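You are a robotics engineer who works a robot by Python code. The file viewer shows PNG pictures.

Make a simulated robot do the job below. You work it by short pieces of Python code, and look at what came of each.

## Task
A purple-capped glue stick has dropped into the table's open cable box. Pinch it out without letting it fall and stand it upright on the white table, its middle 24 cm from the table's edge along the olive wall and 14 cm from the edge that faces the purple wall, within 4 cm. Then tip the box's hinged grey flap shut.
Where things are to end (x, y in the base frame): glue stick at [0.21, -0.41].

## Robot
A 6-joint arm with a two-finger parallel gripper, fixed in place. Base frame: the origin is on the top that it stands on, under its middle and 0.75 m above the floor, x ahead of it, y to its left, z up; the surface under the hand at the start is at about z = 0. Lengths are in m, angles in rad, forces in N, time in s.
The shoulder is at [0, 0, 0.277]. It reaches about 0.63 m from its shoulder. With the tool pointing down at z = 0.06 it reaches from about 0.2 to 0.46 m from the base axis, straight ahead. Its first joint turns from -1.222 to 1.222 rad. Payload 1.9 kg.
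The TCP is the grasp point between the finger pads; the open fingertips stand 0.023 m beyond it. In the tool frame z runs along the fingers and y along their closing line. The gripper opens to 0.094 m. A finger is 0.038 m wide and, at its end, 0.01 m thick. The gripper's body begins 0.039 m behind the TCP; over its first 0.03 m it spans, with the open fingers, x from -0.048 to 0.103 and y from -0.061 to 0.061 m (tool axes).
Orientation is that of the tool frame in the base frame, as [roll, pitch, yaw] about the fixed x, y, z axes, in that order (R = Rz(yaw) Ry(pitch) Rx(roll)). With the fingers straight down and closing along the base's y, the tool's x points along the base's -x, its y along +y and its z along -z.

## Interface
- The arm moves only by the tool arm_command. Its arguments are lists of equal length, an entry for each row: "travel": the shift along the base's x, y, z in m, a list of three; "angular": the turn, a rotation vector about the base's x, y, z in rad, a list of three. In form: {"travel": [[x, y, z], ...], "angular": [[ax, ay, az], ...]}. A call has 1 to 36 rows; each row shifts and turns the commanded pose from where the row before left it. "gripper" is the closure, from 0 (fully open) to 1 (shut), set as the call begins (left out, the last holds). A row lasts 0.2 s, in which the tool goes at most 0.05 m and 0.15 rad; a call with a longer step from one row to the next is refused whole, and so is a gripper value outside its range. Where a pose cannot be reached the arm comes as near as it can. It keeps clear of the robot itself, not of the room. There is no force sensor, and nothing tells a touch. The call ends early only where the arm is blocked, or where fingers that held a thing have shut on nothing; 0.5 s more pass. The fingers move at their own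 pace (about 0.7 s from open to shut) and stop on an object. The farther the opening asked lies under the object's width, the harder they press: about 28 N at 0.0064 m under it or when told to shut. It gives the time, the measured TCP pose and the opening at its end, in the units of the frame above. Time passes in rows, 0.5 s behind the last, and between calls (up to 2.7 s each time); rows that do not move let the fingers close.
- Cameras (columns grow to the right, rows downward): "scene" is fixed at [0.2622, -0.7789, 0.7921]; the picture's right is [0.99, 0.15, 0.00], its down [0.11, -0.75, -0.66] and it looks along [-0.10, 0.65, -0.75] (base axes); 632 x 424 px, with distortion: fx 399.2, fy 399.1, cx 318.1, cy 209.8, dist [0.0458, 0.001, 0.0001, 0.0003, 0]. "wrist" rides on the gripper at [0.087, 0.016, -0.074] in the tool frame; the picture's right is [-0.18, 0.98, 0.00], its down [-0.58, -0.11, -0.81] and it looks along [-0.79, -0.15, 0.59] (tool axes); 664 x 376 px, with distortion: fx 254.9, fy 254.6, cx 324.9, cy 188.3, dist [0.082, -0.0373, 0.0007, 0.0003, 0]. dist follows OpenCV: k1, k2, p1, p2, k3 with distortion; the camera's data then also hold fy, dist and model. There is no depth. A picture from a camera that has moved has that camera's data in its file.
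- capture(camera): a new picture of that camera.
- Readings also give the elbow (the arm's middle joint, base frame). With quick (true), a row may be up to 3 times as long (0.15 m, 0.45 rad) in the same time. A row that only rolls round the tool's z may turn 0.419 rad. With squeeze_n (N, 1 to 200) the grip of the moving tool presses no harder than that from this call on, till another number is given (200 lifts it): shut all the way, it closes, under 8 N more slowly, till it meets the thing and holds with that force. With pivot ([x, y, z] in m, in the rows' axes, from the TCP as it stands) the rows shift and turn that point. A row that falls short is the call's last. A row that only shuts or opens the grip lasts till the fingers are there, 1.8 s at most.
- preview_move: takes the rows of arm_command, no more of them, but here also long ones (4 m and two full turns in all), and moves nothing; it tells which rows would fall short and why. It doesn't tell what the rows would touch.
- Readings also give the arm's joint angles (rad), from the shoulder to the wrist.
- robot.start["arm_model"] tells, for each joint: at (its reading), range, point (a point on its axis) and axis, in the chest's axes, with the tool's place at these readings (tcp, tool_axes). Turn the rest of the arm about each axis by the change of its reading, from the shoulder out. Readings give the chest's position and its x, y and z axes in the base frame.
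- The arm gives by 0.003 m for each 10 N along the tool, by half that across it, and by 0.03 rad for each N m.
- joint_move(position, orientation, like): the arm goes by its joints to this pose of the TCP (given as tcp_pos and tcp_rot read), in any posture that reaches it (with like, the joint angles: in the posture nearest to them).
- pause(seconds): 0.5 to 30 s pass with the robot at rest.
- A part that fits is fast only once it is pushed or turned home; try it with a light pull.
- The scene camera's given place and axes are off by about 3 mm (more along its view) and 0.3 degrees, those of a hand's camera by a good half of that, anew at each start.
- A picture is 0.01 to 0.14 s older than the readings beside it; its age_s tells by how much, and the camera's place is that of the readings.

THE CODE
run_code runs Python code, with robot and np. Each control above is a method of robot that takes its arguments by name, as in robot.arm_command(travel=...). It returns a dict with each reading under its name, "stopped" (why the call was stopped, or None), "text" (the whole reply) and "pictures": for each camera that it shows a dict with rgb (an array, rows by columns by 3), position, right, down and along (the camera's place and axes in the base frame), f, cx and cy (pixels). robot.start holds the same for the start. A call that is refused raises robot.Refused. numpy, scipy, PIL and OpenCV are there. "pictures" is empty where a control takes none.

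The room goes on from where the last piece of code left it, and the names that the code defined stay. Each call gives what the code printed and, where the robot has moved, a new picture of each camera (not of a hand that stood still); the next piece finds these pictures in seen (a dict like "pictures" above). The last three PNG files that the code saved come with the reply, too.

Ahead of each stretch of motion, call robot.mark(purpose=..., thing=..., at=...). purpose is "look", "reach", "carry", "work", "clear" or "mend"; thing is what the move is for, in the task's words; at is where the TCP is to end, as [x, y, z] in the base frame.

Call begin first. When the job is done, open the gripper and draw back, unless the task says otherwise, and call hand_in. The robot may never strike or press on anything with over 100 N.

Request:
begin()

```text
The code runs in /workdir/runs/start0.
time: 0.0
tcp_pos: [0.1565, -0.2268, 0.3833]
tcp_rot: [3.141, 0.0, 3.139]
grip_width: 0.0941
joint angles: [0.969, 0.195, 0.0, 1.374, -0.618, 1.913, -1.585]
elbow: [0.0404, -0.0613, 0.5244]
chest position: [0.0006, -0.0003, 0.2773]
chest axes: [[1.0, 0.0, 0.0], [0.0, 1.0, 0.0], [0.0, 0.0, 1.0]]
at 0 s; pictures: scene, wrist
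```

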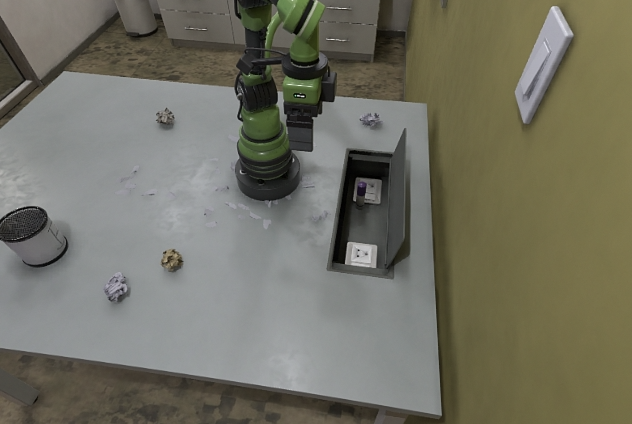

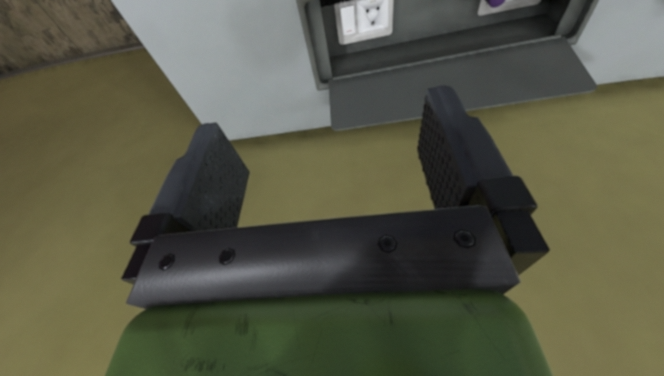

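```python
import cv2, pprint
from PIL import Image
s=robot.start
for k,v in s.items():
    if k!='pictures': print(k); pprint.pprint(v)
for c,p in s['pictures'].items():
    print(c,{k:v for k,v in p.items() if k!='rgb'})
sc=s['pictures']['scene']; wr=s['pictures']['wrist']
def crop(p,x0,y0,x1,y1,k,name):
    im=Image.fromarray(p['rgb'][y0:y1,x0:x1]).resize(((x1-x0)*k,(y1-y0)*k),Image.BICUBIC); im.save(name)
crop(sc,310,115,450,295,6,'a.png')
crop(wr,280,0,620,150,4,'b.png')
crop(sc,0,0,632,424,2,'c.png')
```

```text
stopped
None
text
('time: 0.0\n'
 'tcp_pos: [0.1565, -0.2268, 0.3833]\n'
 'tcp_rot: [3.141, 0.0, 3.139]\n'
 'grip_width: 0.0941\n'
 'joint angles: [0.969, 0.195, 0.0, 1.374, -0.618, 1.913, -1.585]\n'
 'elbow: [0.0404, -0.0613, 0.5244]\n'
 'chest position: [0.0006, -0.0003, 0.2773]\n'
 'chest axes: [[1.0, 0.0, 0.0], [0.0, 1.0, 0.0], [0.0, 0.0, 1.0]]')
time
0.0
tcp_pos
[0.1565, -0.2268, 0.3833]
tcp_rot
[3.141, 0.0, 3.139]
grip_width
0.0941
joint angles
[0.969, 0.195, 0.0, 1.374, -0.618, 1.913, -1.585]
elbow
[0.0404, -0.0613, 0.5244]
chest position
[0.0006, -0.0003, 0.2773]
chest axes
[[1.0, 0.0, 0.0], [0.0, 1.0, 0.0], [0.0, 0.0, 1.0]]
arm_model
{'at': [0.96953, 0.19513, 0.0, 1.37288, -0.61697, 1.91375, -1.58546],
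 'axis': [[0.0, 0.0, -1.0],
          [0.8246, 0.5658, 0.0],
          [0.0, 0.0, 0.0],
          [0.8246, 0.5658, 0.0],
          [0.5658, -0.8246, 0.0027],
          [0.8661, -0.014, -0.4996],
          [0.0006, -0.0006, -1.0]],
 'point': [[0.0, 0.0, -0.107],
           [0.0, 0.0, 0.0],
           [0.0085, -0.0124, 0.0758],
           [0.0418, -0.0609, 0.248],
           [0.0784, -0.1142, 0.2725],
           [0.1562, -0.2277, 0.2729],
           [0.1563, -0.2278, 0.2129]],
 'range': [[-1.18682, 1.18682],
           [-1.46608, 2.05949],
           [0.0, 0.0],
           [0.03491, 2.56563],
           [-2.86234, 2.86234],
           [-2.86234, 2.86234],
           [-3.00197, 3.00197]],
 'slides': [False, False, False, False, False, False, False],
 'tcp': [0.1563, -0.2278, 0.1059],
 'tool_axes': [[-1.0, 0.0011, -0.0006],
               [0.0011, 1.0, -0.0006],
               [0.0006, -0.0006, -1.0]]}
scene {'position': array([ 0.2622, -0.7789,  0.7921]), 'right': array([0.9885, 0.1513, 0.    ]), 'down': array([ 0.1141, -0.7458, -0.6563]), 'along': array([-0.0993,  0.6487, -0.7545]), 'f': 399.2, 'cx': 318.1, 'cy': 209.8, 'fy': 399.1, 'dist': array([0.0458, 0.001 , 0.0001, 0.0003, 0.    ]), 'model': 'radial', 'age_s': 0.034}
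wrist {'position': array([ 0.0695, -0.2118,  0.4587]), 'right': array([ 0.185 ,  0.9827, -0.0011]), 'down': array([ 0.581 , -0.1085,  0.8067]), 'along': array([ 0.7926, -0.1499, -0.591 ]), 'f': 254.9, 'cx': 324.9, 'cy': 188.3, 'fy': 254.6, 'dist': array([ 0.082 , -0.0373,  0.0007,  0.0003,  0.    ]), 'model': 'radial', 'age_s': 0.04}
at 0 s; pictures: a.png, b.png, c.png
```

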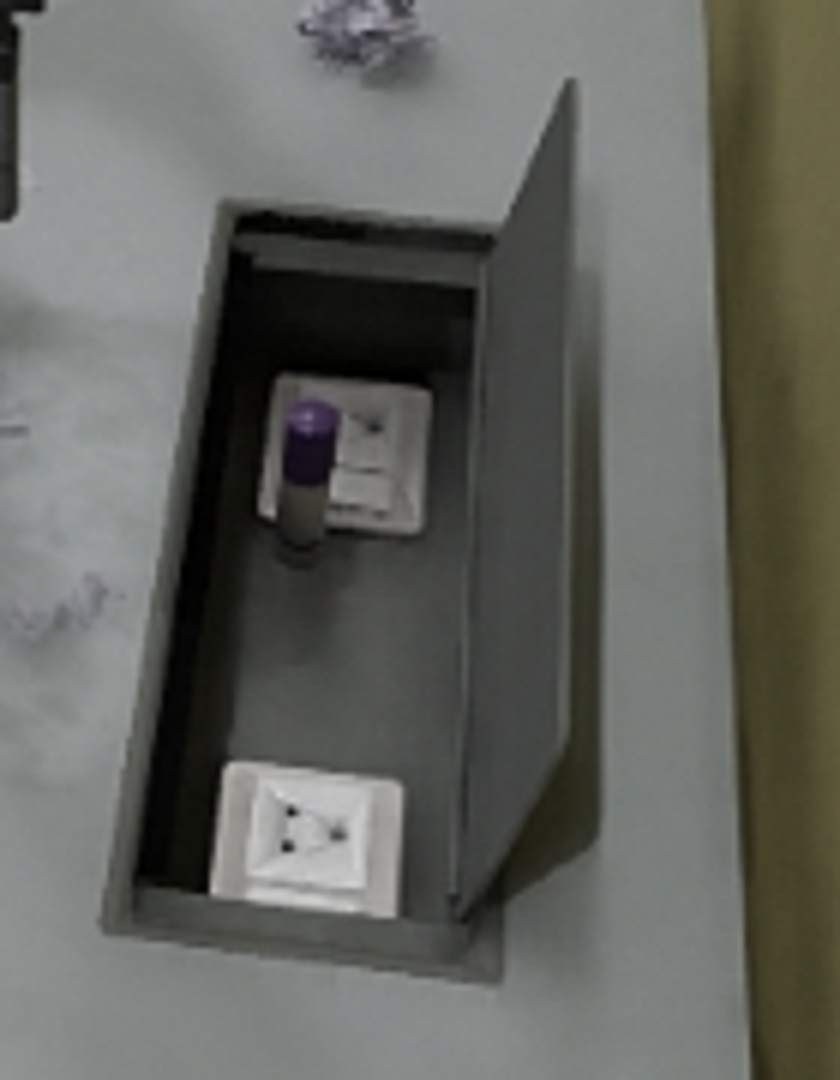

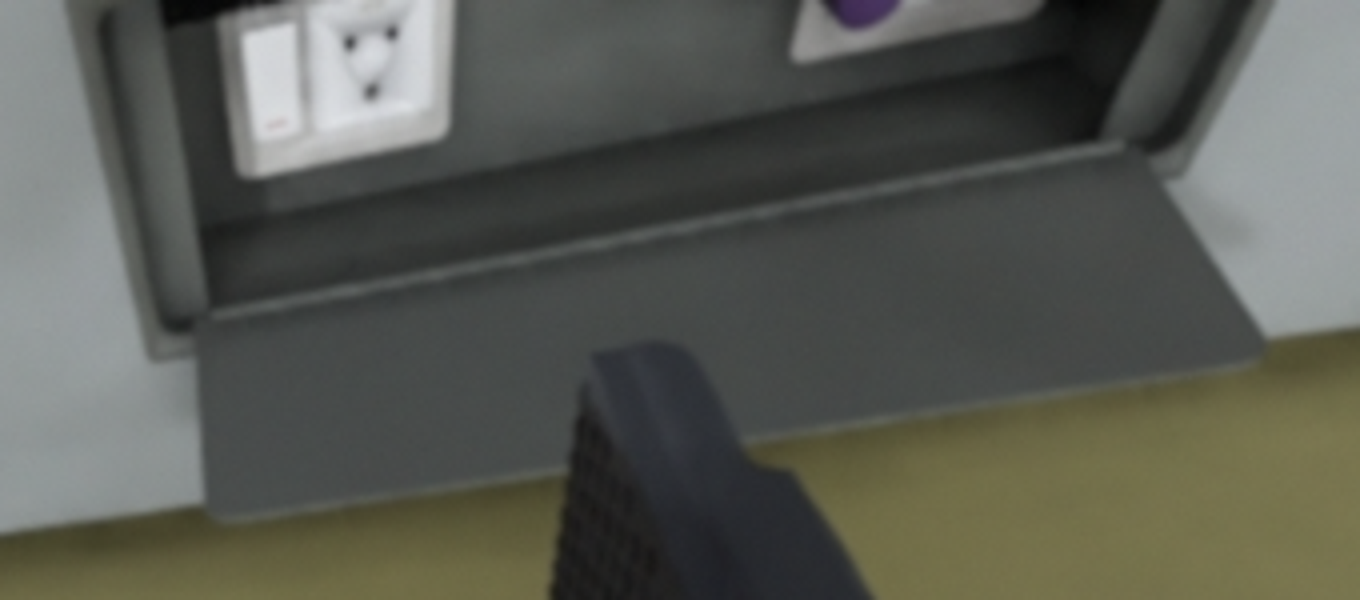

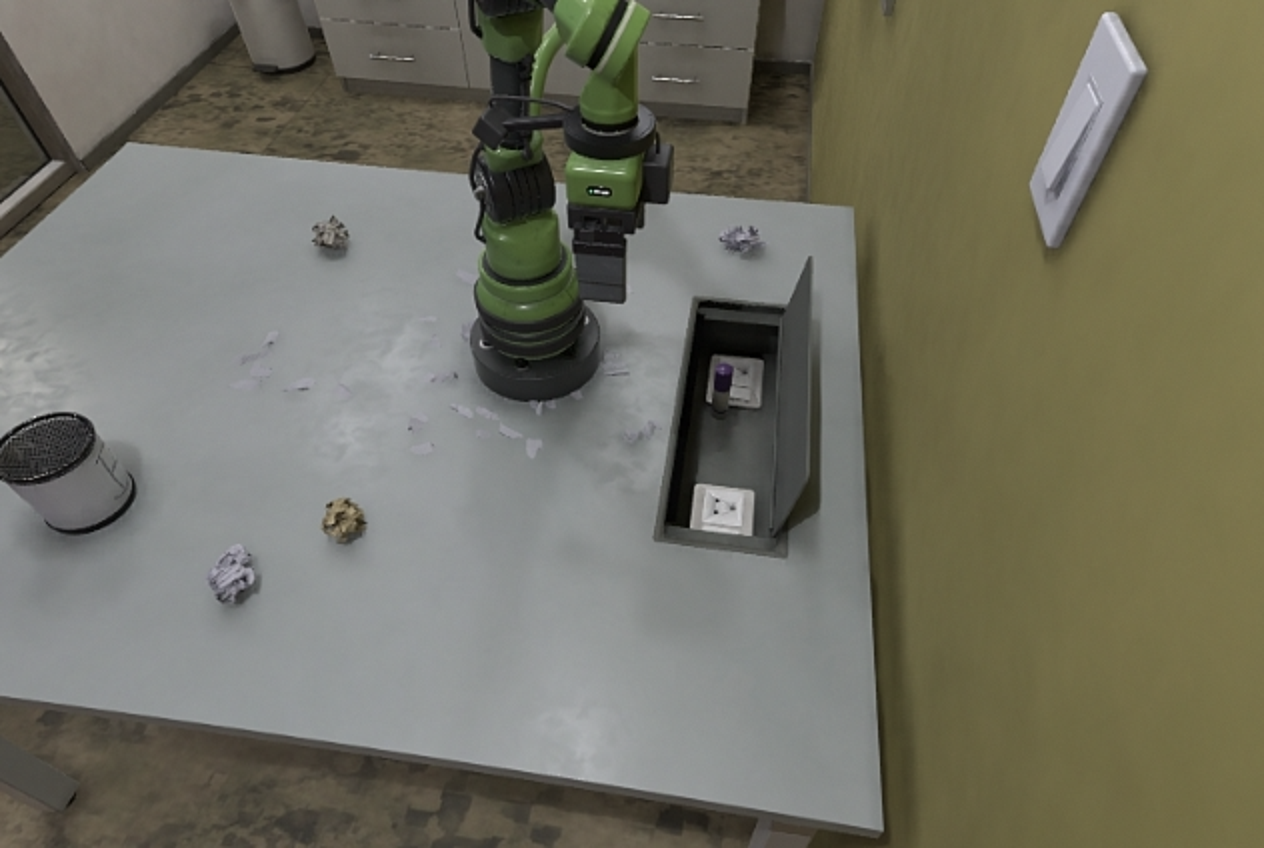

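```python
np.set_printoptions(precision=4,suppress=True)
def K(p): return np.array([[p['f'],0,p['cx']],[0,p['fy'],p['cy']],[0,0,1.]])
def ray(p,u,v):
    x,y=cv2.undistortPoints(np.array([[[u,v]]],float),K(p),np.array(p['dist']))[0,0]
    d=x*np.array(p['right'])+y*np.array(p['down'])+np.array(p['along'])
    return np.array(p['position']),d/np.linalg.norm(d)
def onz(p,u,v,z=0):
    o,d=ray(p,u,v); return o+d*(z-o[2])/d[2]
def proj(p,P):
    P=np.atleast_2d(np.array(P,float))-p['position']
    Q=np.stack([P@p['right'],P@p['down'],P@p['along']],1)
    return cv2.projectPoints(Q,np.zeros(3),np.zeros(3),K(p),np.array(p['dist']))[0][:,0]
def tri(*obs):
    A=np.zeros((3,3));b=np.zeros(3);R=[]
    for p,u,v in obs:
        o,d=ray(p,u,v);M=np.eye(3)-np.outer(d,d);A+=M;b+=M@o;R.append((o,M))
    X=np.linalg.solve(A,b);return X,[round(float(np.linalg.norm(M@(X-o))),4) for o,M in R]
A=lambda x,y:(310+(x+.5)/6-.5,115+(y+.5)/6-.5)
B=lambda x,y:(280+(x+.5)/4-.5,(y+.5)/4-.5)
for n,q in dict(outNL=(101,931),outNR=(499,982),outFL=(220,200),inNL=(132,925),inFL=(238,213),hingeN=(458,915),hingeF=(490,250)).items(): print(n,onz(sc,*A(*q)))
for q in [(441,415),(426,103),(64,71),(0,348)]: print('table',onz(sc,*q))
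print('outNR',tri((sc,*A(499,982)),(wr,*B(152,358))))
print('flapN',tri((sc,*A(567,745)),(wr,*B(210,522))))
print('flapF',tri((sc,*A(574,76)),(wr,*B(1270,358))))
print('hingeN',tri((sc,*A(452,900)),(wr,*B(210,315))))
print('sock near FR',tri((sc,*A(405,780)),(wr,*B(450,135))))
print('sock far NR',tri((sc,*A(424,535)),(wr,*B(793,63))))
print('cap',tri((sc,*A(336,423)),(wr,*B(860,28))))
print('tablecorner',tri((sc,441,415),(wr,214,141)))
print('outFR',onz(wr,*B(1182,178)))
crop(sc,345,170,390,215,20,'a.png')
```

```text
outNL [ 0.205  -0.2775  0.    ]
outNR [ 0.3577 -0.2768  0.    ]
outFL [0.2047 0.1612 0.    ]
inNL [ 0.2165 -0.273   0.    ]
inFL [0.2147 0.1526 0.    ]
hingeN [ 0.3411 -0.2491  0.    ]
hingeF [0.3407 0.1433 0.    ]
table [ 0.4501 -0.5476  0.    ]
table [0.4476 0.4332 0.    ]
table [-0.861   0.4259  0.    ]
table [-0.4076 -0.5498  0.    ]
outNR (array([ 0.356 , -0.2798,  0.0027]), [0.0016, 0.0016])
flapN (array([ 0.3629, -0.2539,  0.1191]), [0.0015, 0.0015])
flapF (array([0.3624, 0.1311, 0.1168]), [0.0004, 0.0004])
hingeN (array([ 0.3368, -0.248 ,  0.0067]), [0.0013, 0.0013])
sock near FR (array([ 0.3219, -0.1266, -0.083 ]), [0.0015, 0.0015])
sock far NR (array([ 0.3237,  0.0267, -0.0866]), [0.001, 0.001])
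cap (array([0.2741, 0.0083, 0.0031]), [0.0005, 0.0005])
tablecorner (array([ 0.4465, -0.5505,  0.0042]), [0.003, 0.003])
outFR [0.3594 0.1588 0.    ]
at 0 s; pictures: a.png
```

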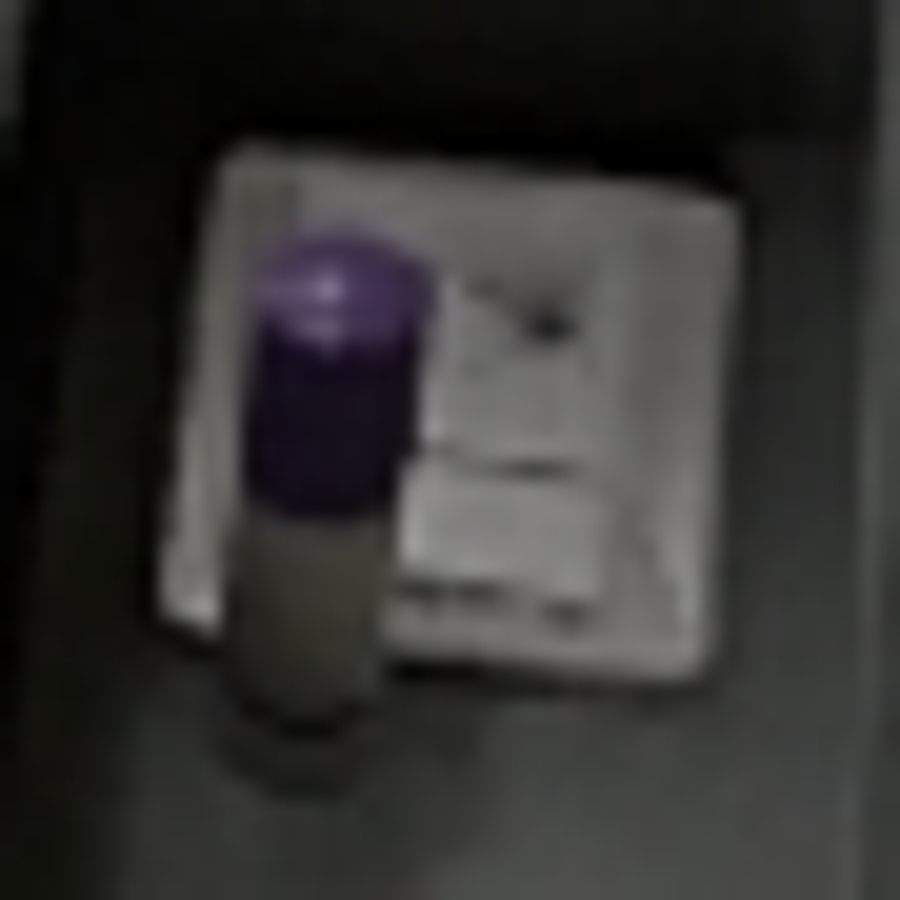

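```python
from scipy.spatial.transform import Rotation as Ro, Slerp
from scipy.interpolate import CubicSpline, PchipInterpolator
for z in (-0.005,0.0,0.003,0.006): print('top',onz(sc,361.65,184.0,z))
for z in (-0.085,-0.09,-0.095,-0.1): print('bot',onz(sc,359.5,206.75,z))
print('brush',onz(sc,*A(167,870),-0.005),onz(sc,*A(250,270),-0.005))
def ony(p,u,v,y):
    o,d=ray(p,u,v); return o+d*(y-o[1])/d[1]
print('side box',ony(sc,336,75,-0.2268),ony(sc,335,101,-0.25),ony(sc,322,101,-0.25))
print('cam',ony(sc,237,63,-0.22))
print('wall floor',onz(sc,404,95,-0.75),onz(sc,405,40,-0.75))
Rdown=Ro.from_euler('xyz',[np.pi,0,np.pi])
cur={'p':np.array(s['tcp_pos']),'R':Ro.from_euler('xyz',s['tcp_rot'])}
def rows(P,Rs):
    tr=[];an=[];p=cur['p'];R=cur['R']
    for q,Q in zip(P,Rs):
        tr.append((np.array(q)-p).tolist());an.append((Q*R.inv()).as_rotvec().tolist());p=np.array(q);R=Q
    return tr,an
def ease(n):
    w=np.minimum(np.minimum(np.arange(n)+.6,n-np.arange(n)-.4),2.5); return np.cumsum(w)/w.sum()
def bez(ctrl,n,Rend=None):
    from math import comb
    C=np.array([cur['p']]+[np.array(c,float) for c in ctrl]);m=len(C)-1
    t=np.linspace(0,1,400);X=sum(comb(m,i)*(t**i*(1-t)**(m-i))[:,None]*C[i] for i in range(m+1))
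    L=np.r_[0,np.cumsum(np.linalg.norm(np.diff(X,axis=0),axis=1))];e=np.clip(ease(n),0,1)
    P=np.stack([np.interp(e*L[-1],L,X[:,k]) for k in range(3)],1)
    Rend=cur['R'] if Rend is None else Rend
    Rs=Slerp([0,1],Ro.concatenate([cur['R'],Rend]))(e)
    return list(P),[Rs[i] for i in range(n)]
def prev(P,Rs):
    tr,an=rows(P,Rs);print('max step',np.linalg.norm(tr,axis=1).max(),np.linalg.norm(an,axis=1).max());print(robot.preview_move(travel=tr,angular=an)['text'])
def go(P,Rs,**k):
    tr,an=rows(P,Rs);r=robot.arm_command(travel=tr,angular=an,**k);cur['p']=np.array(P[-1]);cur['R']=Rs[-1];print(r['text']);return r
P,Rs=bez([(0.25,-0.12,0.33),(0.262,0.006,0.22),(0.262,0.006,0.065)],14,Rdown)
prev(P,Rs)
prev([(0.262,0.006,0.2),(0.262,0.006,-0.022),(0.262,0.006,0.12),(0.24,-0.25,0.13),(0.21,-0.41,0.11),(0.21,-0.41,0.07),(0.21,-0.41,0.16)],[Rdown]*7)
```

```text
top [ 0.2634  0.0196 -0.005 ]
top [0.2634 0.0146 0.    ]
top [0.2634 0.0116 0.003 ]
top [0.2634 0.0086 0.006 ]
bot [ 0.2649  0.0053 -0.085 ]
bot [ 0.2649  0.0097 -0.09  ]
bot [ 0.2649  0.0142 -0.095 ]
bot [ 0.2649  0.0187 -0.1   ]
brush [ 0.2267 -0.2422 -0.005 ] [ 0.2247  0.1166 -0.005 ]
side box [ 0.2052 -0.2268  0.4667] [ 0.2076 -0.25    0.4368] [ 0.1873 -0.25    0.4348]
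cam [ 0.0486 -0.22    0.4689]
wall floor [ 0.4785  1.6542 -0.75  ] [ 0.4737  2.4315 -0.75  ]
max step 0.037120656707821 0.00022615036466970185
every row is in reach
max step 0.3145234172521976 0.0026595282885156883
every row is in reach
at 0 s; pictures: scene, wrist
```

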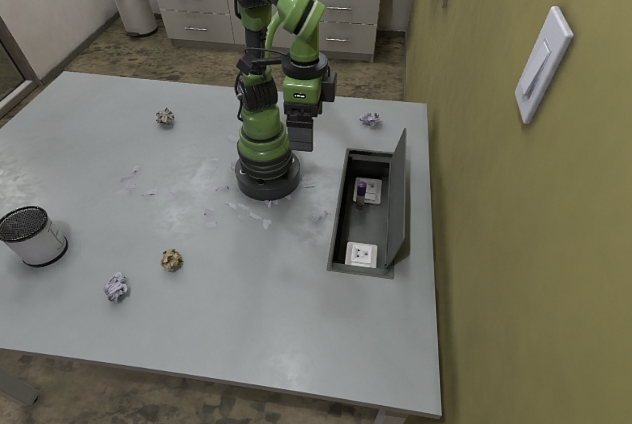

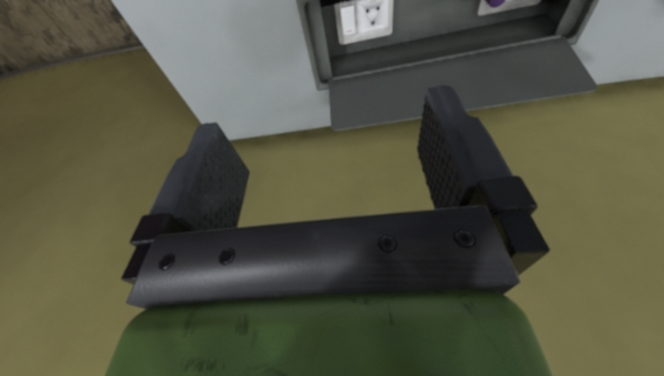

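```python
robot.mark(purpose='reach',thing='purple-capped glue stick',at=[0.263,0.009,-0.02])
P,Rs=bez([(0.25,-0.12,0.33),(0.263,0.009,0.22),(0.263,0.009,0.055)],13,Rdown)
r=go(P,Rs,gripper=0.36)
```

```text
time: 3.1
tcp_pos: [0.2637, 0.0092, 0.0567]
tcp_rot: [3.141, 0.0, 3.139]
grip_width: 0.0598
joint angles: [-0.03, 0.881, 0.0, 2.135, -0.042, 0.145, 0.002]
elbow: [0.214, 0.0058, 0.4234]
joints allow a turn about the tool's z of: [2.967, -2.967]
chest position: [0.0006, -0.0003, 0.2773]
chest axes: [[1.0, 0.0, 0.0], [0.0, 1.0, 0.0], [0.0, 0.0, 1.0]]
at 3 s; pictures: scene, wrist
```

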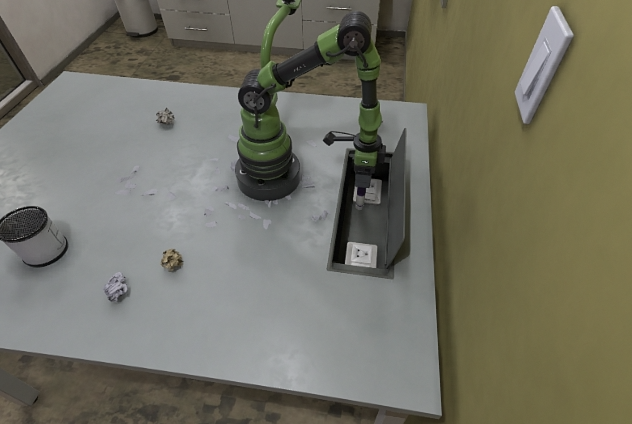

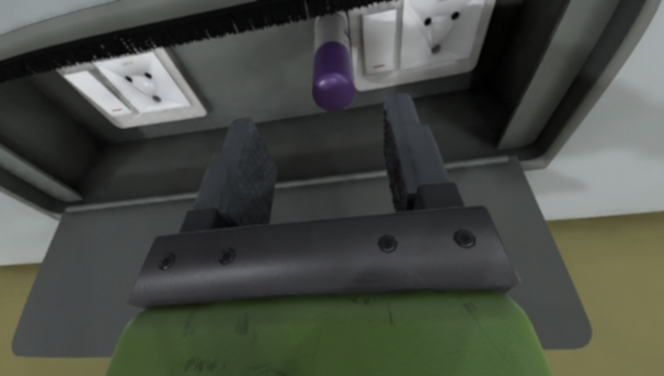

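```python
w1=seen['wrist'];s1=seen['scene']
crop(w1,280,0,400,130,7,'a.png');crop(s1,310,105,430,235,7,'b.png')
X,e=tri((sc,361.65,184.0),(w1,333.5,92));print(X,e)
for z in (0.003,-0.03,-0.06,-0.09): print(z,proj(w1,[X[0],X[1],z]),proj(sc,[X[0],X[1],z]))
print(onz(w1,312,92,X[2]),onz(w1,355,90,X[2]))
```

```text
[0.2636 0.0123 0.0025] [0.0002, 0.0002]
0.003 [[333.2867  92.1754]] [[361.7353 183.8396]]
-0.03 [[332.3296  61.3297]] [[360.7711 192.0443]]
-0.06 [[331.6327  38.6702]] [[359.9322 199.1945]]
-0.09 [[331.0544  19.8245]] [[359.127 206.069]]
[0.2615 0.0004 0.0025] [0.2649 0.0245 0.0025]
at 3 s; pictures: a.png, b.png
```

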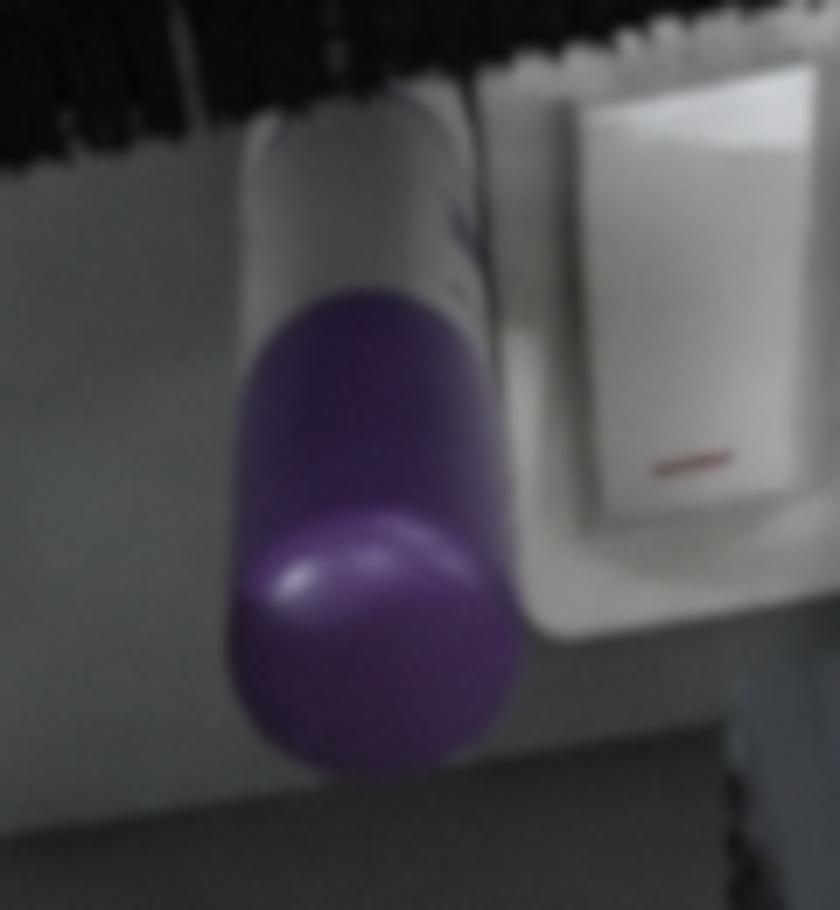

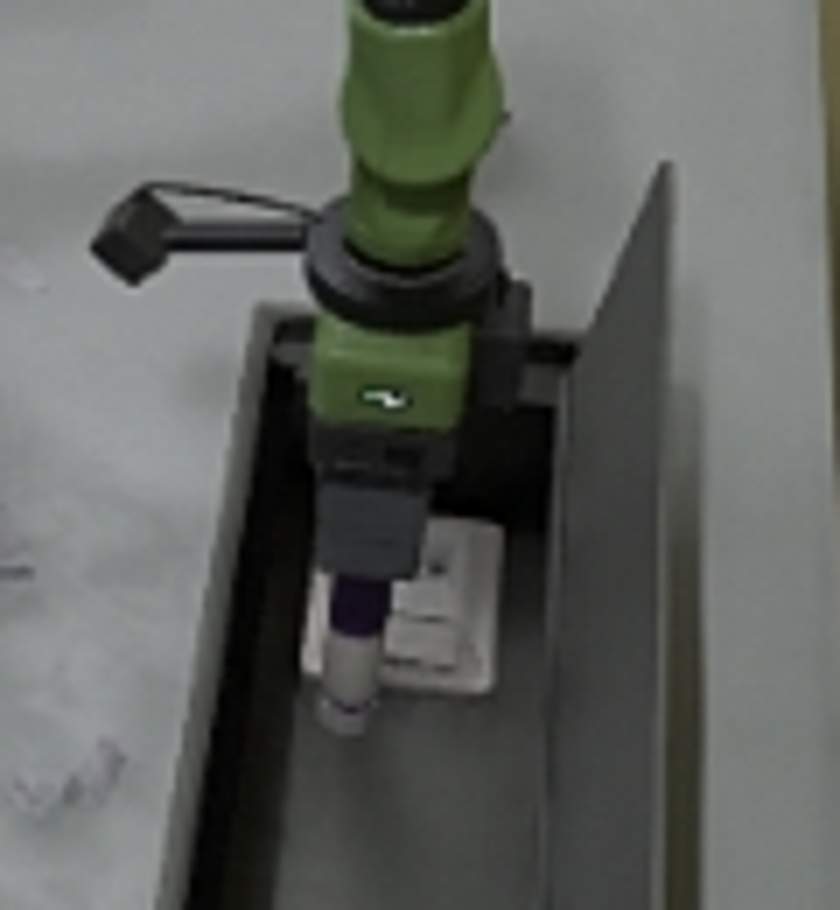

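```python
from scipy.optimize import least_squares
am=s['arm_model'];ch=np.array(s['chest position'])
def fk(q,full=False):
    R=np.eye(3);t=np.zeros(3);pts=[]
    for i in range(7):
        a=np.array(am['axis'][i]);p=np.array(am['point'][i]);pts.append(R@p+t+ch)
        if np.linalg.norm(a)<.5: continue
        Ri=Ro.from_rotvec(a/np.linalg.norm(a)*(q[i]-am['at'][i])).as_matrix()
        t=R@(p-Ri@p)+t;R=R@Ri
    o=(R@np.array(am['tcp'])+t+ch,Ro.from_matrix(R@np.array(am['tool_axes']).T))
    return o+(np.array(pts),) if full else o
def ik(p,R,q0):
    q0=np.array(q0,float)
    def f(q):
        a,b=fk(q);return np.r_[a-p,0.3*(b*R.inv()).as_rotvec(),0.002*(q-q0)]
    r=least_squares(f,q0);return r.x,np.linalg.norm(r.fun[:6])
q=r['joint angles'];print(fk(q)[0],fk(q)[1].as_euler('xyz'))
for z in (0.04,0.02,0,-0.02): q,e=ik(np.array([0.2636,0.0123,z]),Rdown,q);print(z,q,e)
```

```text
[0.2642 0.0076 0.0577] [-3.1408  0.0001  3.1391]
0.04 [-0.0474  0.9517 -0.      2.1151 -0.0203  0.0865  0.0247] 2.8274177907550725e-06
0.02 [-0.0474  1.0318 -0.      2.0831 -0.0044  0.0309  0.0366] 3.185431911450803e-06
0 [-0.0474  1.1116  0.      2.0435  0.0003 -0.0155  0.0551] 1.3718980285351948e-05
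-0.02 [-0.0474  1.1907  0.      1.9966  0.0111 -0.0528  0.0629] 2.2988804893629244e-06
at 3 s; pictures: none, as the robot has not moved
```

```python
G=np.array([0.2632,0.012,-0.020])
robot.mark(purpose='reach',thing='purple-capped glue stick',at=G.tolist())
P,Rs=bez([(G[0],G[1],0.04),G],5,Rdown)
r=go(P,Rs)
if r['stopped'] is None and np.linalg.norm(np.array(r['tcp_pos'])-G)<0.004:
    r=go([G],[Rdown],gripper=1.0,squeeze_n=15)
```

```text
time: 4.6
tcp_pos: [0.2634, 0.0114, -0.0194]
tcp_rot: [3.141, 0.0, 3.139]
grip_width: 0.0598
joint angles: [-0.045, 1.187, 0.0, 1.995, 0.023, -0.047, 0.049]
elbow: [0.2483, 0.0102, 0.3501]
joints allow a turn about the tool's z of: [3.142, -3.316]
chest position: [0.0006, -0.0003, 0.2773]
chest axes: [[1.0, 0.0, 0.0], [0.0, 1.0, 0.0], [0.0, 0.0, 1.0]]
time: 6.6
tcp_pos: [0.2633, 0.0113, -0.0194]
tcp_rot: [3.141, 0.0, 3.139]
grip_width: 0.024
joint angles: [-0.045, 1.187, 0.0, 1.997, 0.021, -0.049, 0.049]
elbow: [0.2483, 0.0102, 0.3501]
joints allow a turn about the tool's z of: [3.142, -3.316]
chest position: [0.0006, -0.0003, 0.2773]
chest axes: [[1.0, 0.0, 0.0], [0.0, 1.0, 0.0], [0.0, 0.0, 1.0]]
at 7 s; pictures: scene, wrist
```

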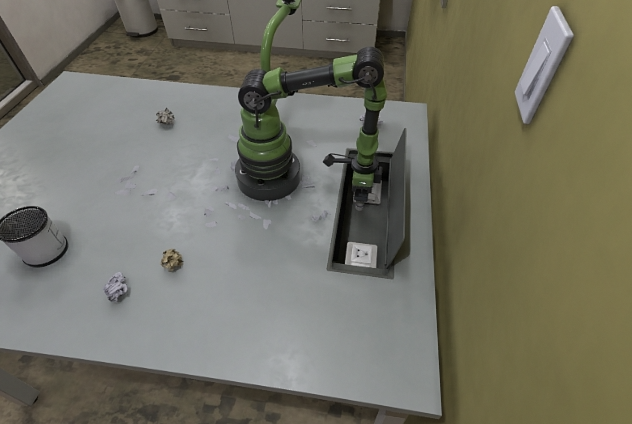

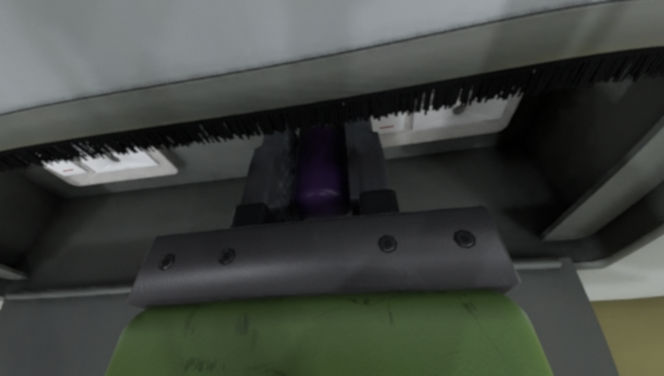

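```python
w2=seen['wrist']
robot.mark(purpose='carry',thing='purple-capped glue stick',at=[0.21,-0.41,0.073])
P,Rs=bez([(G[0],G[1],0.10),(G[0],G[1],0.17),(0.25,-0.12,0.13),(0.21,-0.41,0.16),(0.21,-0.41,0.098)],18,Rdown)
print(np.array(P))
r=go(P,Rs)
s3=robot.capture(camera='scene')['pictures']['scene'];w3=robot.capture(camera='wrist')['pictures']['wrist']
u,v=proj(s3,[0.21,-0.41,0.04])[0];print(u,v)
crop(s3,255,295,325,375,12,'a.png');crop(w3,250,40,400,240,5,'b.png')
```

```text
[[ 0.2632  0.012  -0.0116]
 [ 0.2632  0.0118  0.0107]
 [ 0.263   0.0097  0.0454]
 [ 0.2621  0.0015  0.0792]
 [ 0.2598 -0.0185  0.1072]
 [ 0.2563 -0.0486  0.1241]
 [ 0.2523 -0.082   0.133 ]
 [ 0.2481 -0.1162  0.1376]
 [ 0.2439 -0.1507  0.1399]
 [ 0.2395 -0.1853  0.1408]
 [ 0.2351 -0.2198  0.1405]
 [ 0.2307 -0.2543  0.1394]
 [ 0.2262 -0.2888  0.1373]
 [ 0.2217 -0.3232  0.134 ]
 [ 0.2171 -0.3573  0.1287]
 [ 0.2127 -0.3905  0.1192]
 [ 0.2103 -0.4078  0.106 ]
 [ 0.21   -0.41    0.098 ]]
time: 10.7
tcp_pos: [0.2105, -0.4097, 0.0977]
tcp_rot: [3.141, 0.0, 3.139]
grip_width: 0.024
joint angles: [1.096, 1.421, 0.0, 0.401, -0.464, 1.574, -1.56]
elbow: [0.1185, -0.2261, 0.292]
joints allow a turn about the tool's z of: [4.538, -1.396]
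chest position: [0.0006, -0.0003, 0.2773]
chest axes: [[1.0, 0.0, 0.0], [0.0, 1.0, 0.0], [0.0, 0.0, 1.0]]
320.1871072332057 314.5984509969272
at 11 s; pictures: scene, wrist, a.png, b.png
```

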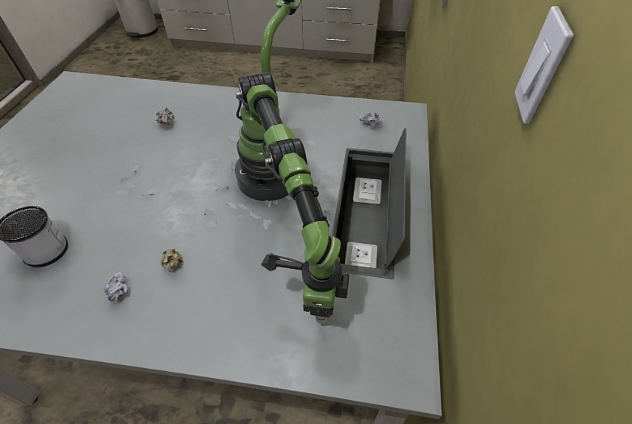

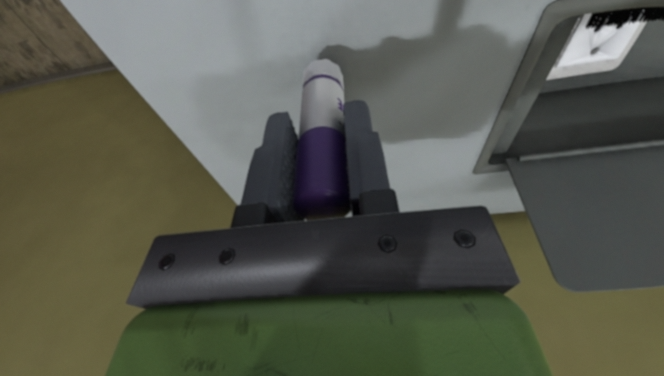

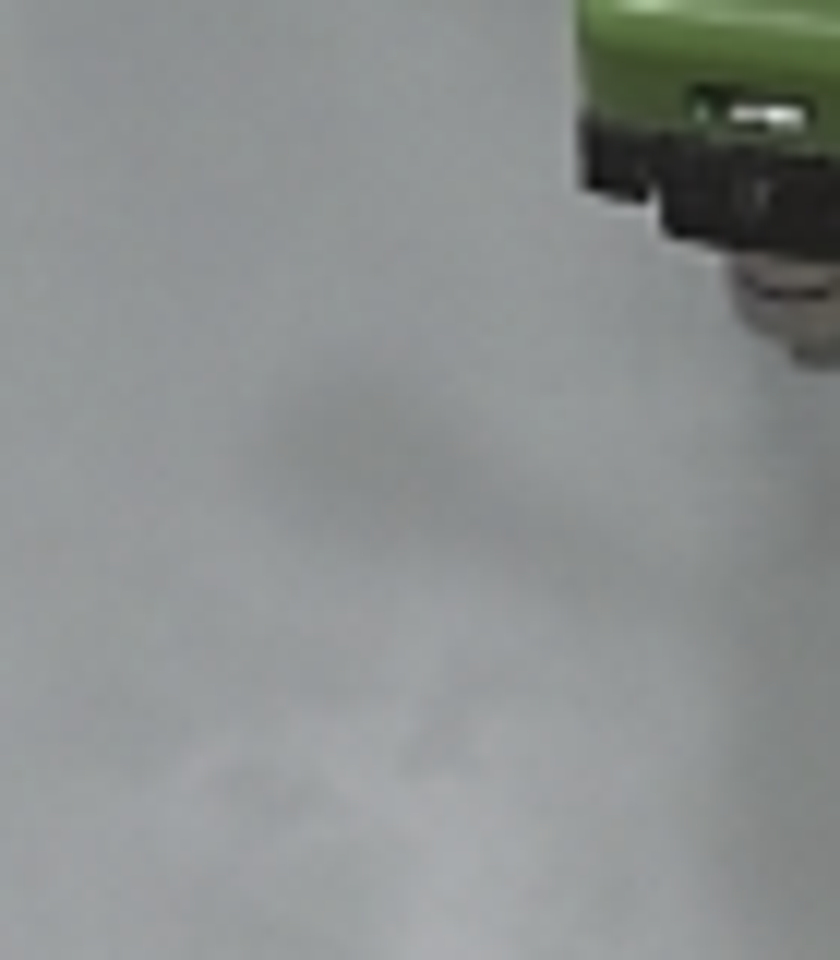

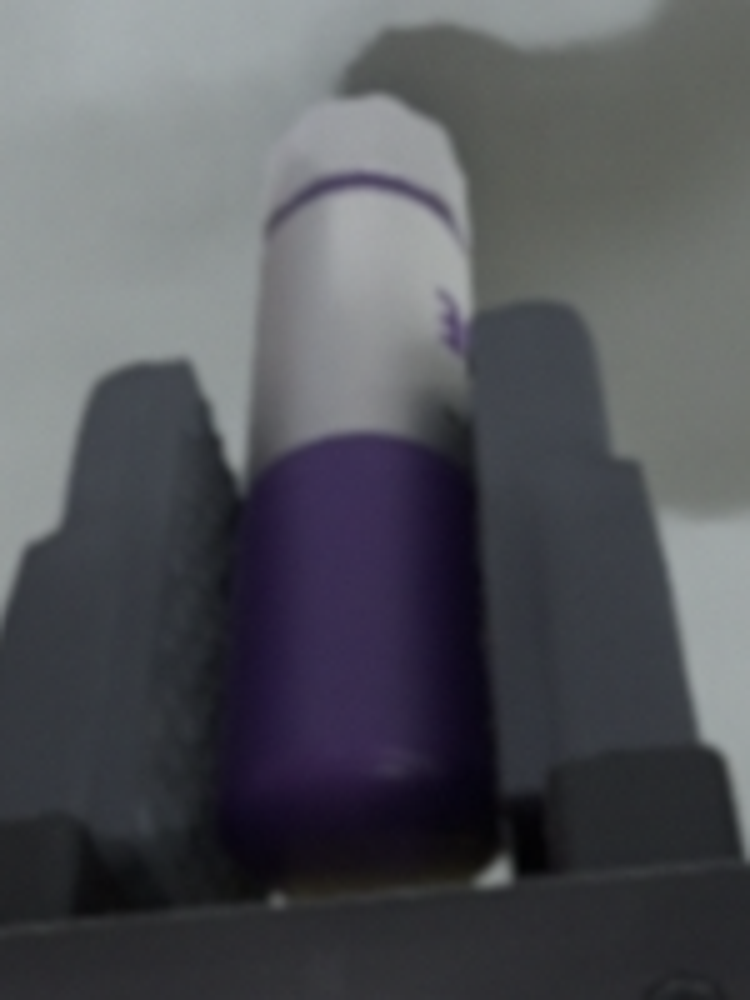

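```python
T=np.array(r['tcp_pos']);print(w3['position']-T)
th=np.linspace(0,2*np.pi,200)
def ring(c,rad): return np.stack([c[0]+rad*np.cos(th),c[1]+rad*np.sin(th),c[2]+0*th],1)
for dx in (-0.001,0.0003,0.0015):
  for dz in (0.070,0.072,0.074,0.076,0.078):
    R_=ring(T+[dx,0,-dz],0.0122);a=proj(w3,R_);b=proj(s3,R_)
    print(dx,dz,'wrist vmin %.1f u %.1f %.1f'%(a[:,1].min(),a[:,0].min(),a[:,0].max()),'scene vmax %.1f u %.1f %.1f'%(b[:,1].max(),b[:,0].min(),b[:,0].max()))
for z in (-0.09,-0.092,-0.094,-0.096): print(z,proj(sc,ring([0.2636,0.0118,z],0.0122))[:,1].max())
print('box corner',tri((sc,*A(499,982)),(wr,*B(152,358)),(w3,473,173)))
# floor/back-wall line from two wrist views
def line_xz(obs):
    A_=[];b_=[]
    for p,u,v in obs:
        o,d=ray(p,u,v);n=np.array([d[2],-d[0]]);n/=np.linalg.norm(n);A_.append(n);b_.append(n@o[[0,2]])
    return np.linalg.lstsq(np.array(A_),np.array(b_),rcond=None)[:2]
def cropg(p,x0,y0,x1,y1,k,name,g=0.55):
    a=(255*(p['rgb'][y0:y1,x0:x1]/255.)**g).astype(np.uint8);Image.fromarray(a).resize(((x1-x0)*k,(y1-y0)*k),Image.BICUBIC).save(name)
cropg(w2,40,120,240,220,6,'a.png');cropg(w1,60,60,260,160,6,'b.png');crop(s3,305,305,340,335,24,'c.png')
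```

```text
[-0.0859  0.0164  0.0748]
-0.001 0.07 wrist vmin 59.3 u 304.2 344.8 scene vmax 322.8 u 314.0 325.9
-0.001 0.072 wrist vmin 57.4 u 304.4 344.7 scene vmax 323.3 u 314.0 325.9
-0.001 0.074 wrist vmin 55.6 u 304.5 344.6 scene vmax 323.7 u 314.0 325.9
-0.001 0.076 wrist vmin 53.8 u 304.7 344.4 scene vmax 324.1 u 314.0 325.9
-0.001 0.078 wrist vmin 52.0 u 304.8 344.3 scene vmax 324.6 u 314.0 325.8
0.0003 0.07 wrist vmin 61.6 u 304.8 345.1 scene vmax 322.9 u 314.6 326.5
0.0003 0.072 wrist vmin 59.7 u 304.9 345.0 scene vmax 323.4 u 314.6 326.5
0.0003 0.074 wrist vmin 57.9 u 305.1 344.8 scene vmax 323.8 u 314.6 326.5
0.0003 0.076 wrist vmin 56.1 u 305.2 344.7 scene vmax 324.2 u 314.6 326.5
0.0003 0.078 wrist vmin 54.3 u 305.3 344.6 scene vmax 324.7 u 314.6 326.5
0.0015 0.07 wrist vmin 63.7 u 305.3 345.3 scene vmax 323.0 u 315.2 327.1
0.0015 0.072 wrist vmin 61.8 u 305.4 345.2 scene vmax 323.4 u 315.2 327.1
0.0015 0.074 wrist vmin 60.0 u 305.6 345.1 scene vmax 323.9 u 315.2 327.1
0.0015 0.076 wrist vmin 58.2 u 305.7 344.9 scene vmax 324.3 u 315.2 327.1
0.0015 0.078 wrist vmin 56.4 u 305.8 344.8 scene vmax 324.7 u 315.2 327.0
-0.09 209.31677704783692
-0.092 209.76468651827597
-0.094 210.21144299925902
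-0.096 210.65705109225013
box corner (array([ 0.3566, -0.2804,  0.0011]), [0.0026, 0.0011, 0.0018])
at 11 s; pictures: a.png, b.png, c.png
```

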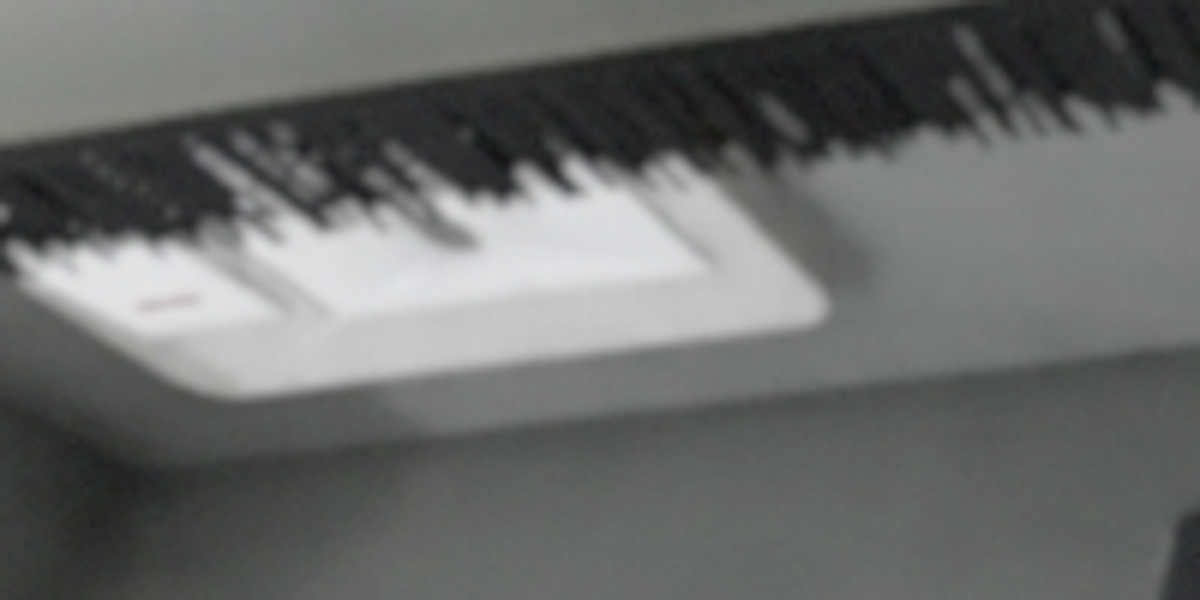

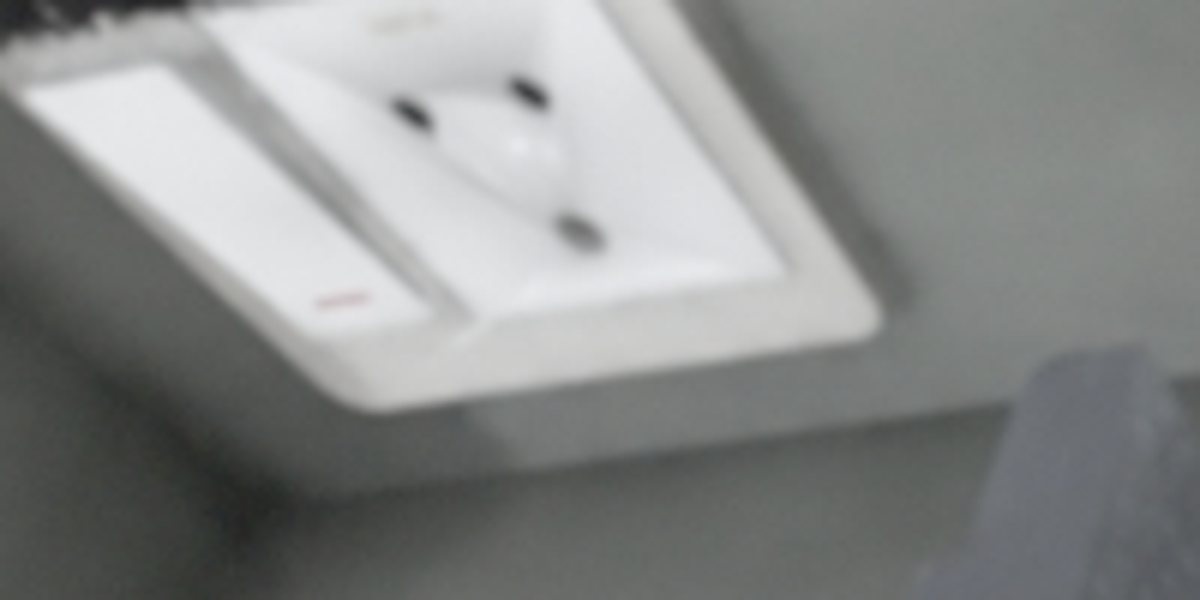

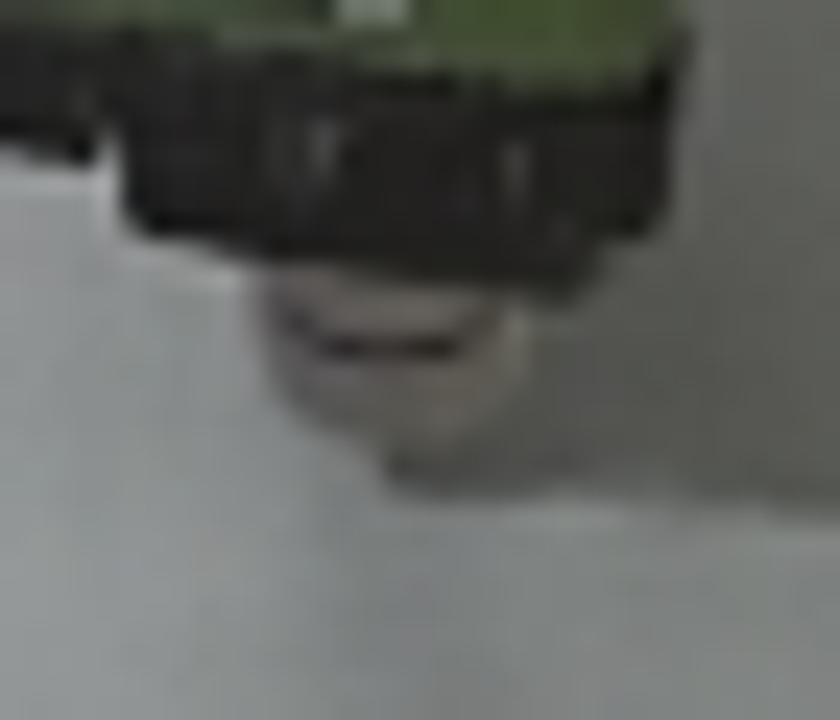

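```python
robot.mark(purpose='carry',thing='purple-capped glue stick',at=[0.21,-0.41,0.0722])
r=go([(0.21,-0.41,z) for z in (0.088,0.080,0.075,0.0722)],[Rdown]*4)
w4=robot.capture(camera='wrist')['pictures']['wrist'];s4=robot.capture(camera='scene')['pictures']['scene']
crop(w4,250,40,400,240,5,'b.png');crop(s4,305,305,340,335,24,'c.png')
```

```text
time: 11.7
tcp_pos: [0.2114, -0.4107, 0.0753]
tcp_rot: [3.141, 0.0, 3.139]
grip_width: 0.0242
joint angles: [1.098, 1.515, 0.0, 0.297, -0.469, 1.587, -1.567]
elbow: [0.1162, -0.2321, 0.266]
joints allow a turn about the tool's z of: [4.538, -1.396]
chest position: [0.0006, -0.0003, 0.2773]
chest axes: [[1.0, 0.0, 0.0], [0.0, 1.0, -0.0001], [0.0, 0.0001, 1.0]]
at 12 s; pictures: scene, wrist, b.png, c.png
```

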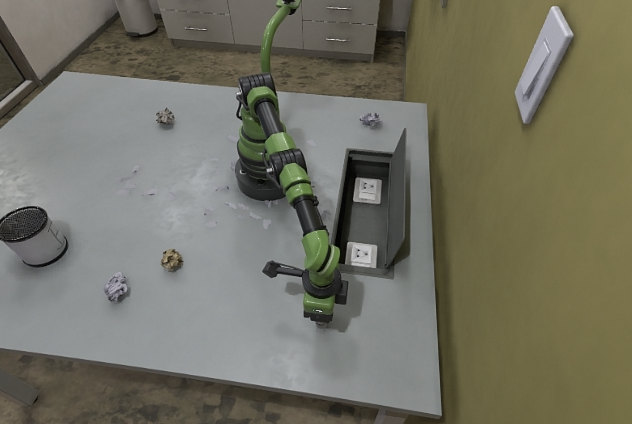

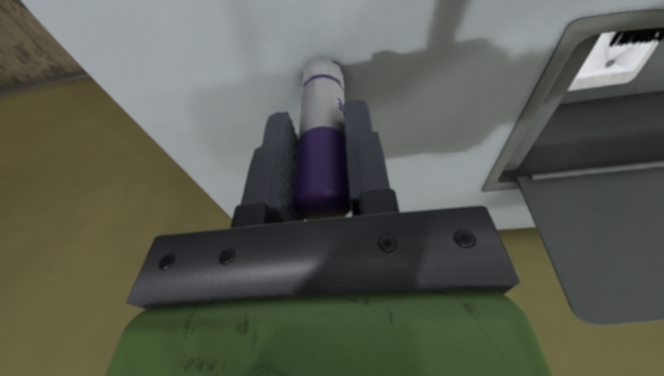

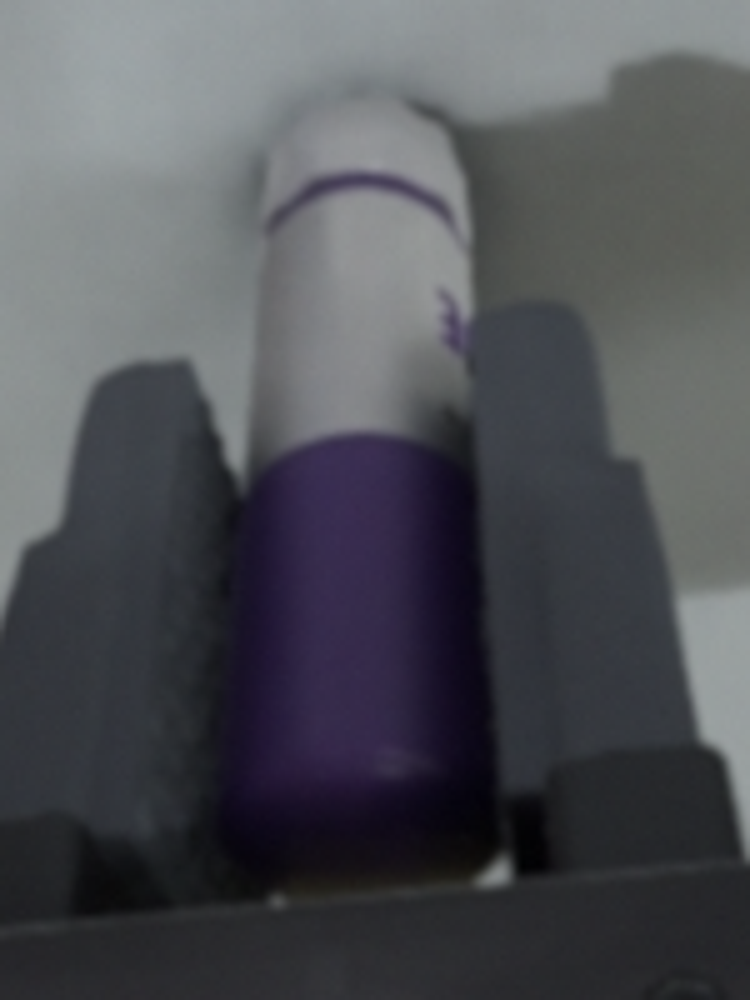

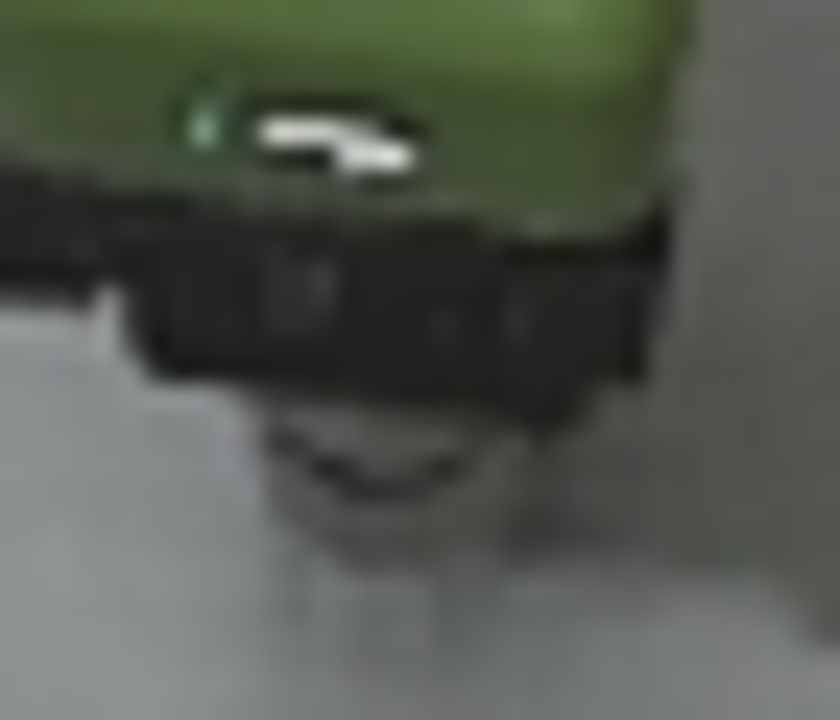

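```python
print('tcp now',w4['position']-(w3['position']-T))
print('flap top edge',line_xz([(w4,630,323),(w3,610,289),(w1,60,357),(w1,565,349),(wr,*B(400,495)),(wr,*B(1000,400)),(sc,*A(568,500))]))
print('hinge edge',line_xz([(w4,600,174),(w3,580,153),(w1,130,201),(w1,480,161),(wr,*B(600,242)),(w2,60,294)]))
Rt=Ro.from_rotvec([0,-np.radians(15),0])*Rdown
F0=np.array([0.393,-0.15,0.125])
def plan_to_flap():
    save=dict(cur)
    P=[np.array((0.21,-0.41,z)) for z in (0.083,0.105,0.133)];Rs=[Rdown]*3
    cur['p']=P[-1]
    from math import comb
    C=np.array([P[-1],(0.21,-0.41,0.20),(0.30,-0.27,0.21),(0.40,-0.15,0.215),(0.397,-0.15,0.20),F0]);m=len(C)-1
    t=np.linspace(0,1,400);X=sum(comb(m,i)*(t**i*(1-t)**(m-i))[:,None]*C[i] for i in range(m+1))
    L=np.r_[0,np.cumsum(np.linalg.norm(np.diff(X,axis=0),axis=1))]
    w=np.array([3,3.5,4,4,4,4,4,3.5,3,2.5,2,1.5,.8]);e=np.clip(np.cumsum(w)/w.sum(),0,1)
    P+=list(np.stack([np.interp(e*L[-1],L,X[:,k]) for k in range(3)],1))
    S=Slerp([0,1],Ro.concatenate([Rdown,Rt]))(np.clip(e/0.8,0,1));Rs+=[S[i] for i in range(len(e))]
    cur.update(save);return P,Rs
P,Rs=plan_to_flap();print(np.array(P));prev(P,Rs)
q=r['joint angles']
for p_,R_ in zip(P,Rs): q,e=ik(p_,R_,q)
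print(q,fk(q,True)[2])
```

```text
tcp now [ 0.2092 -0.4095  0.0754]
flap top edge (array([0.3631, 0.1173]), array([0.]))
hinge edge (array([0.3379, 0.0048]), array([0.]))
[[ 0.21   -0.41    0.083 ]
 [ 0.21   -0.41    0.105 ]
 [ 0.21   -0.41    0.133 ]
 [ 0.2169 -0.3995  0.1592]
 [ 0.2336 -0.3748  0.1769]
 [ 0.2552 -0.3435  0.1888]
 [ 0.2778 -0.3115  0.1962]
 [ 0.3009 -0.2793  0.2009]
 [ 0.3244 -0.2472  0.2032]
 [ 0.3481 -0.2151  0.2027]
 [ 0.3687 -0.1873  0.1982]
 [ 0.3851 -0.165   0.1873]
 [ 0.3931 -0.1531  0.1676]
 [ 0.394  -0.1504  0.1479]
 [ 0.3934 -0.15    0.133 ]
 [ 0.393  -0.15    0.125 ]]
max step 0.0398830025028126 0.032889370326526335
every row is in reach
[ 0.4052  0.9244  0.      1.437   0.0345  0.635  -0.7248] [[ 0.0006 -0.0003  0.1703]
 [ 0.0006 -0.0003  0.2773]
 [ 0.0573 -0.0246  0.3238]
 [ 0.2031 -0.0871  0.413 ]
 [ 0.2608 -0.1119  0.3841]
 [ 0.3498 -0.1501  0.2863]
 [ 0.3654 -0.1501  0.2284]]
at 12 s; pictures: scene, wrist
```

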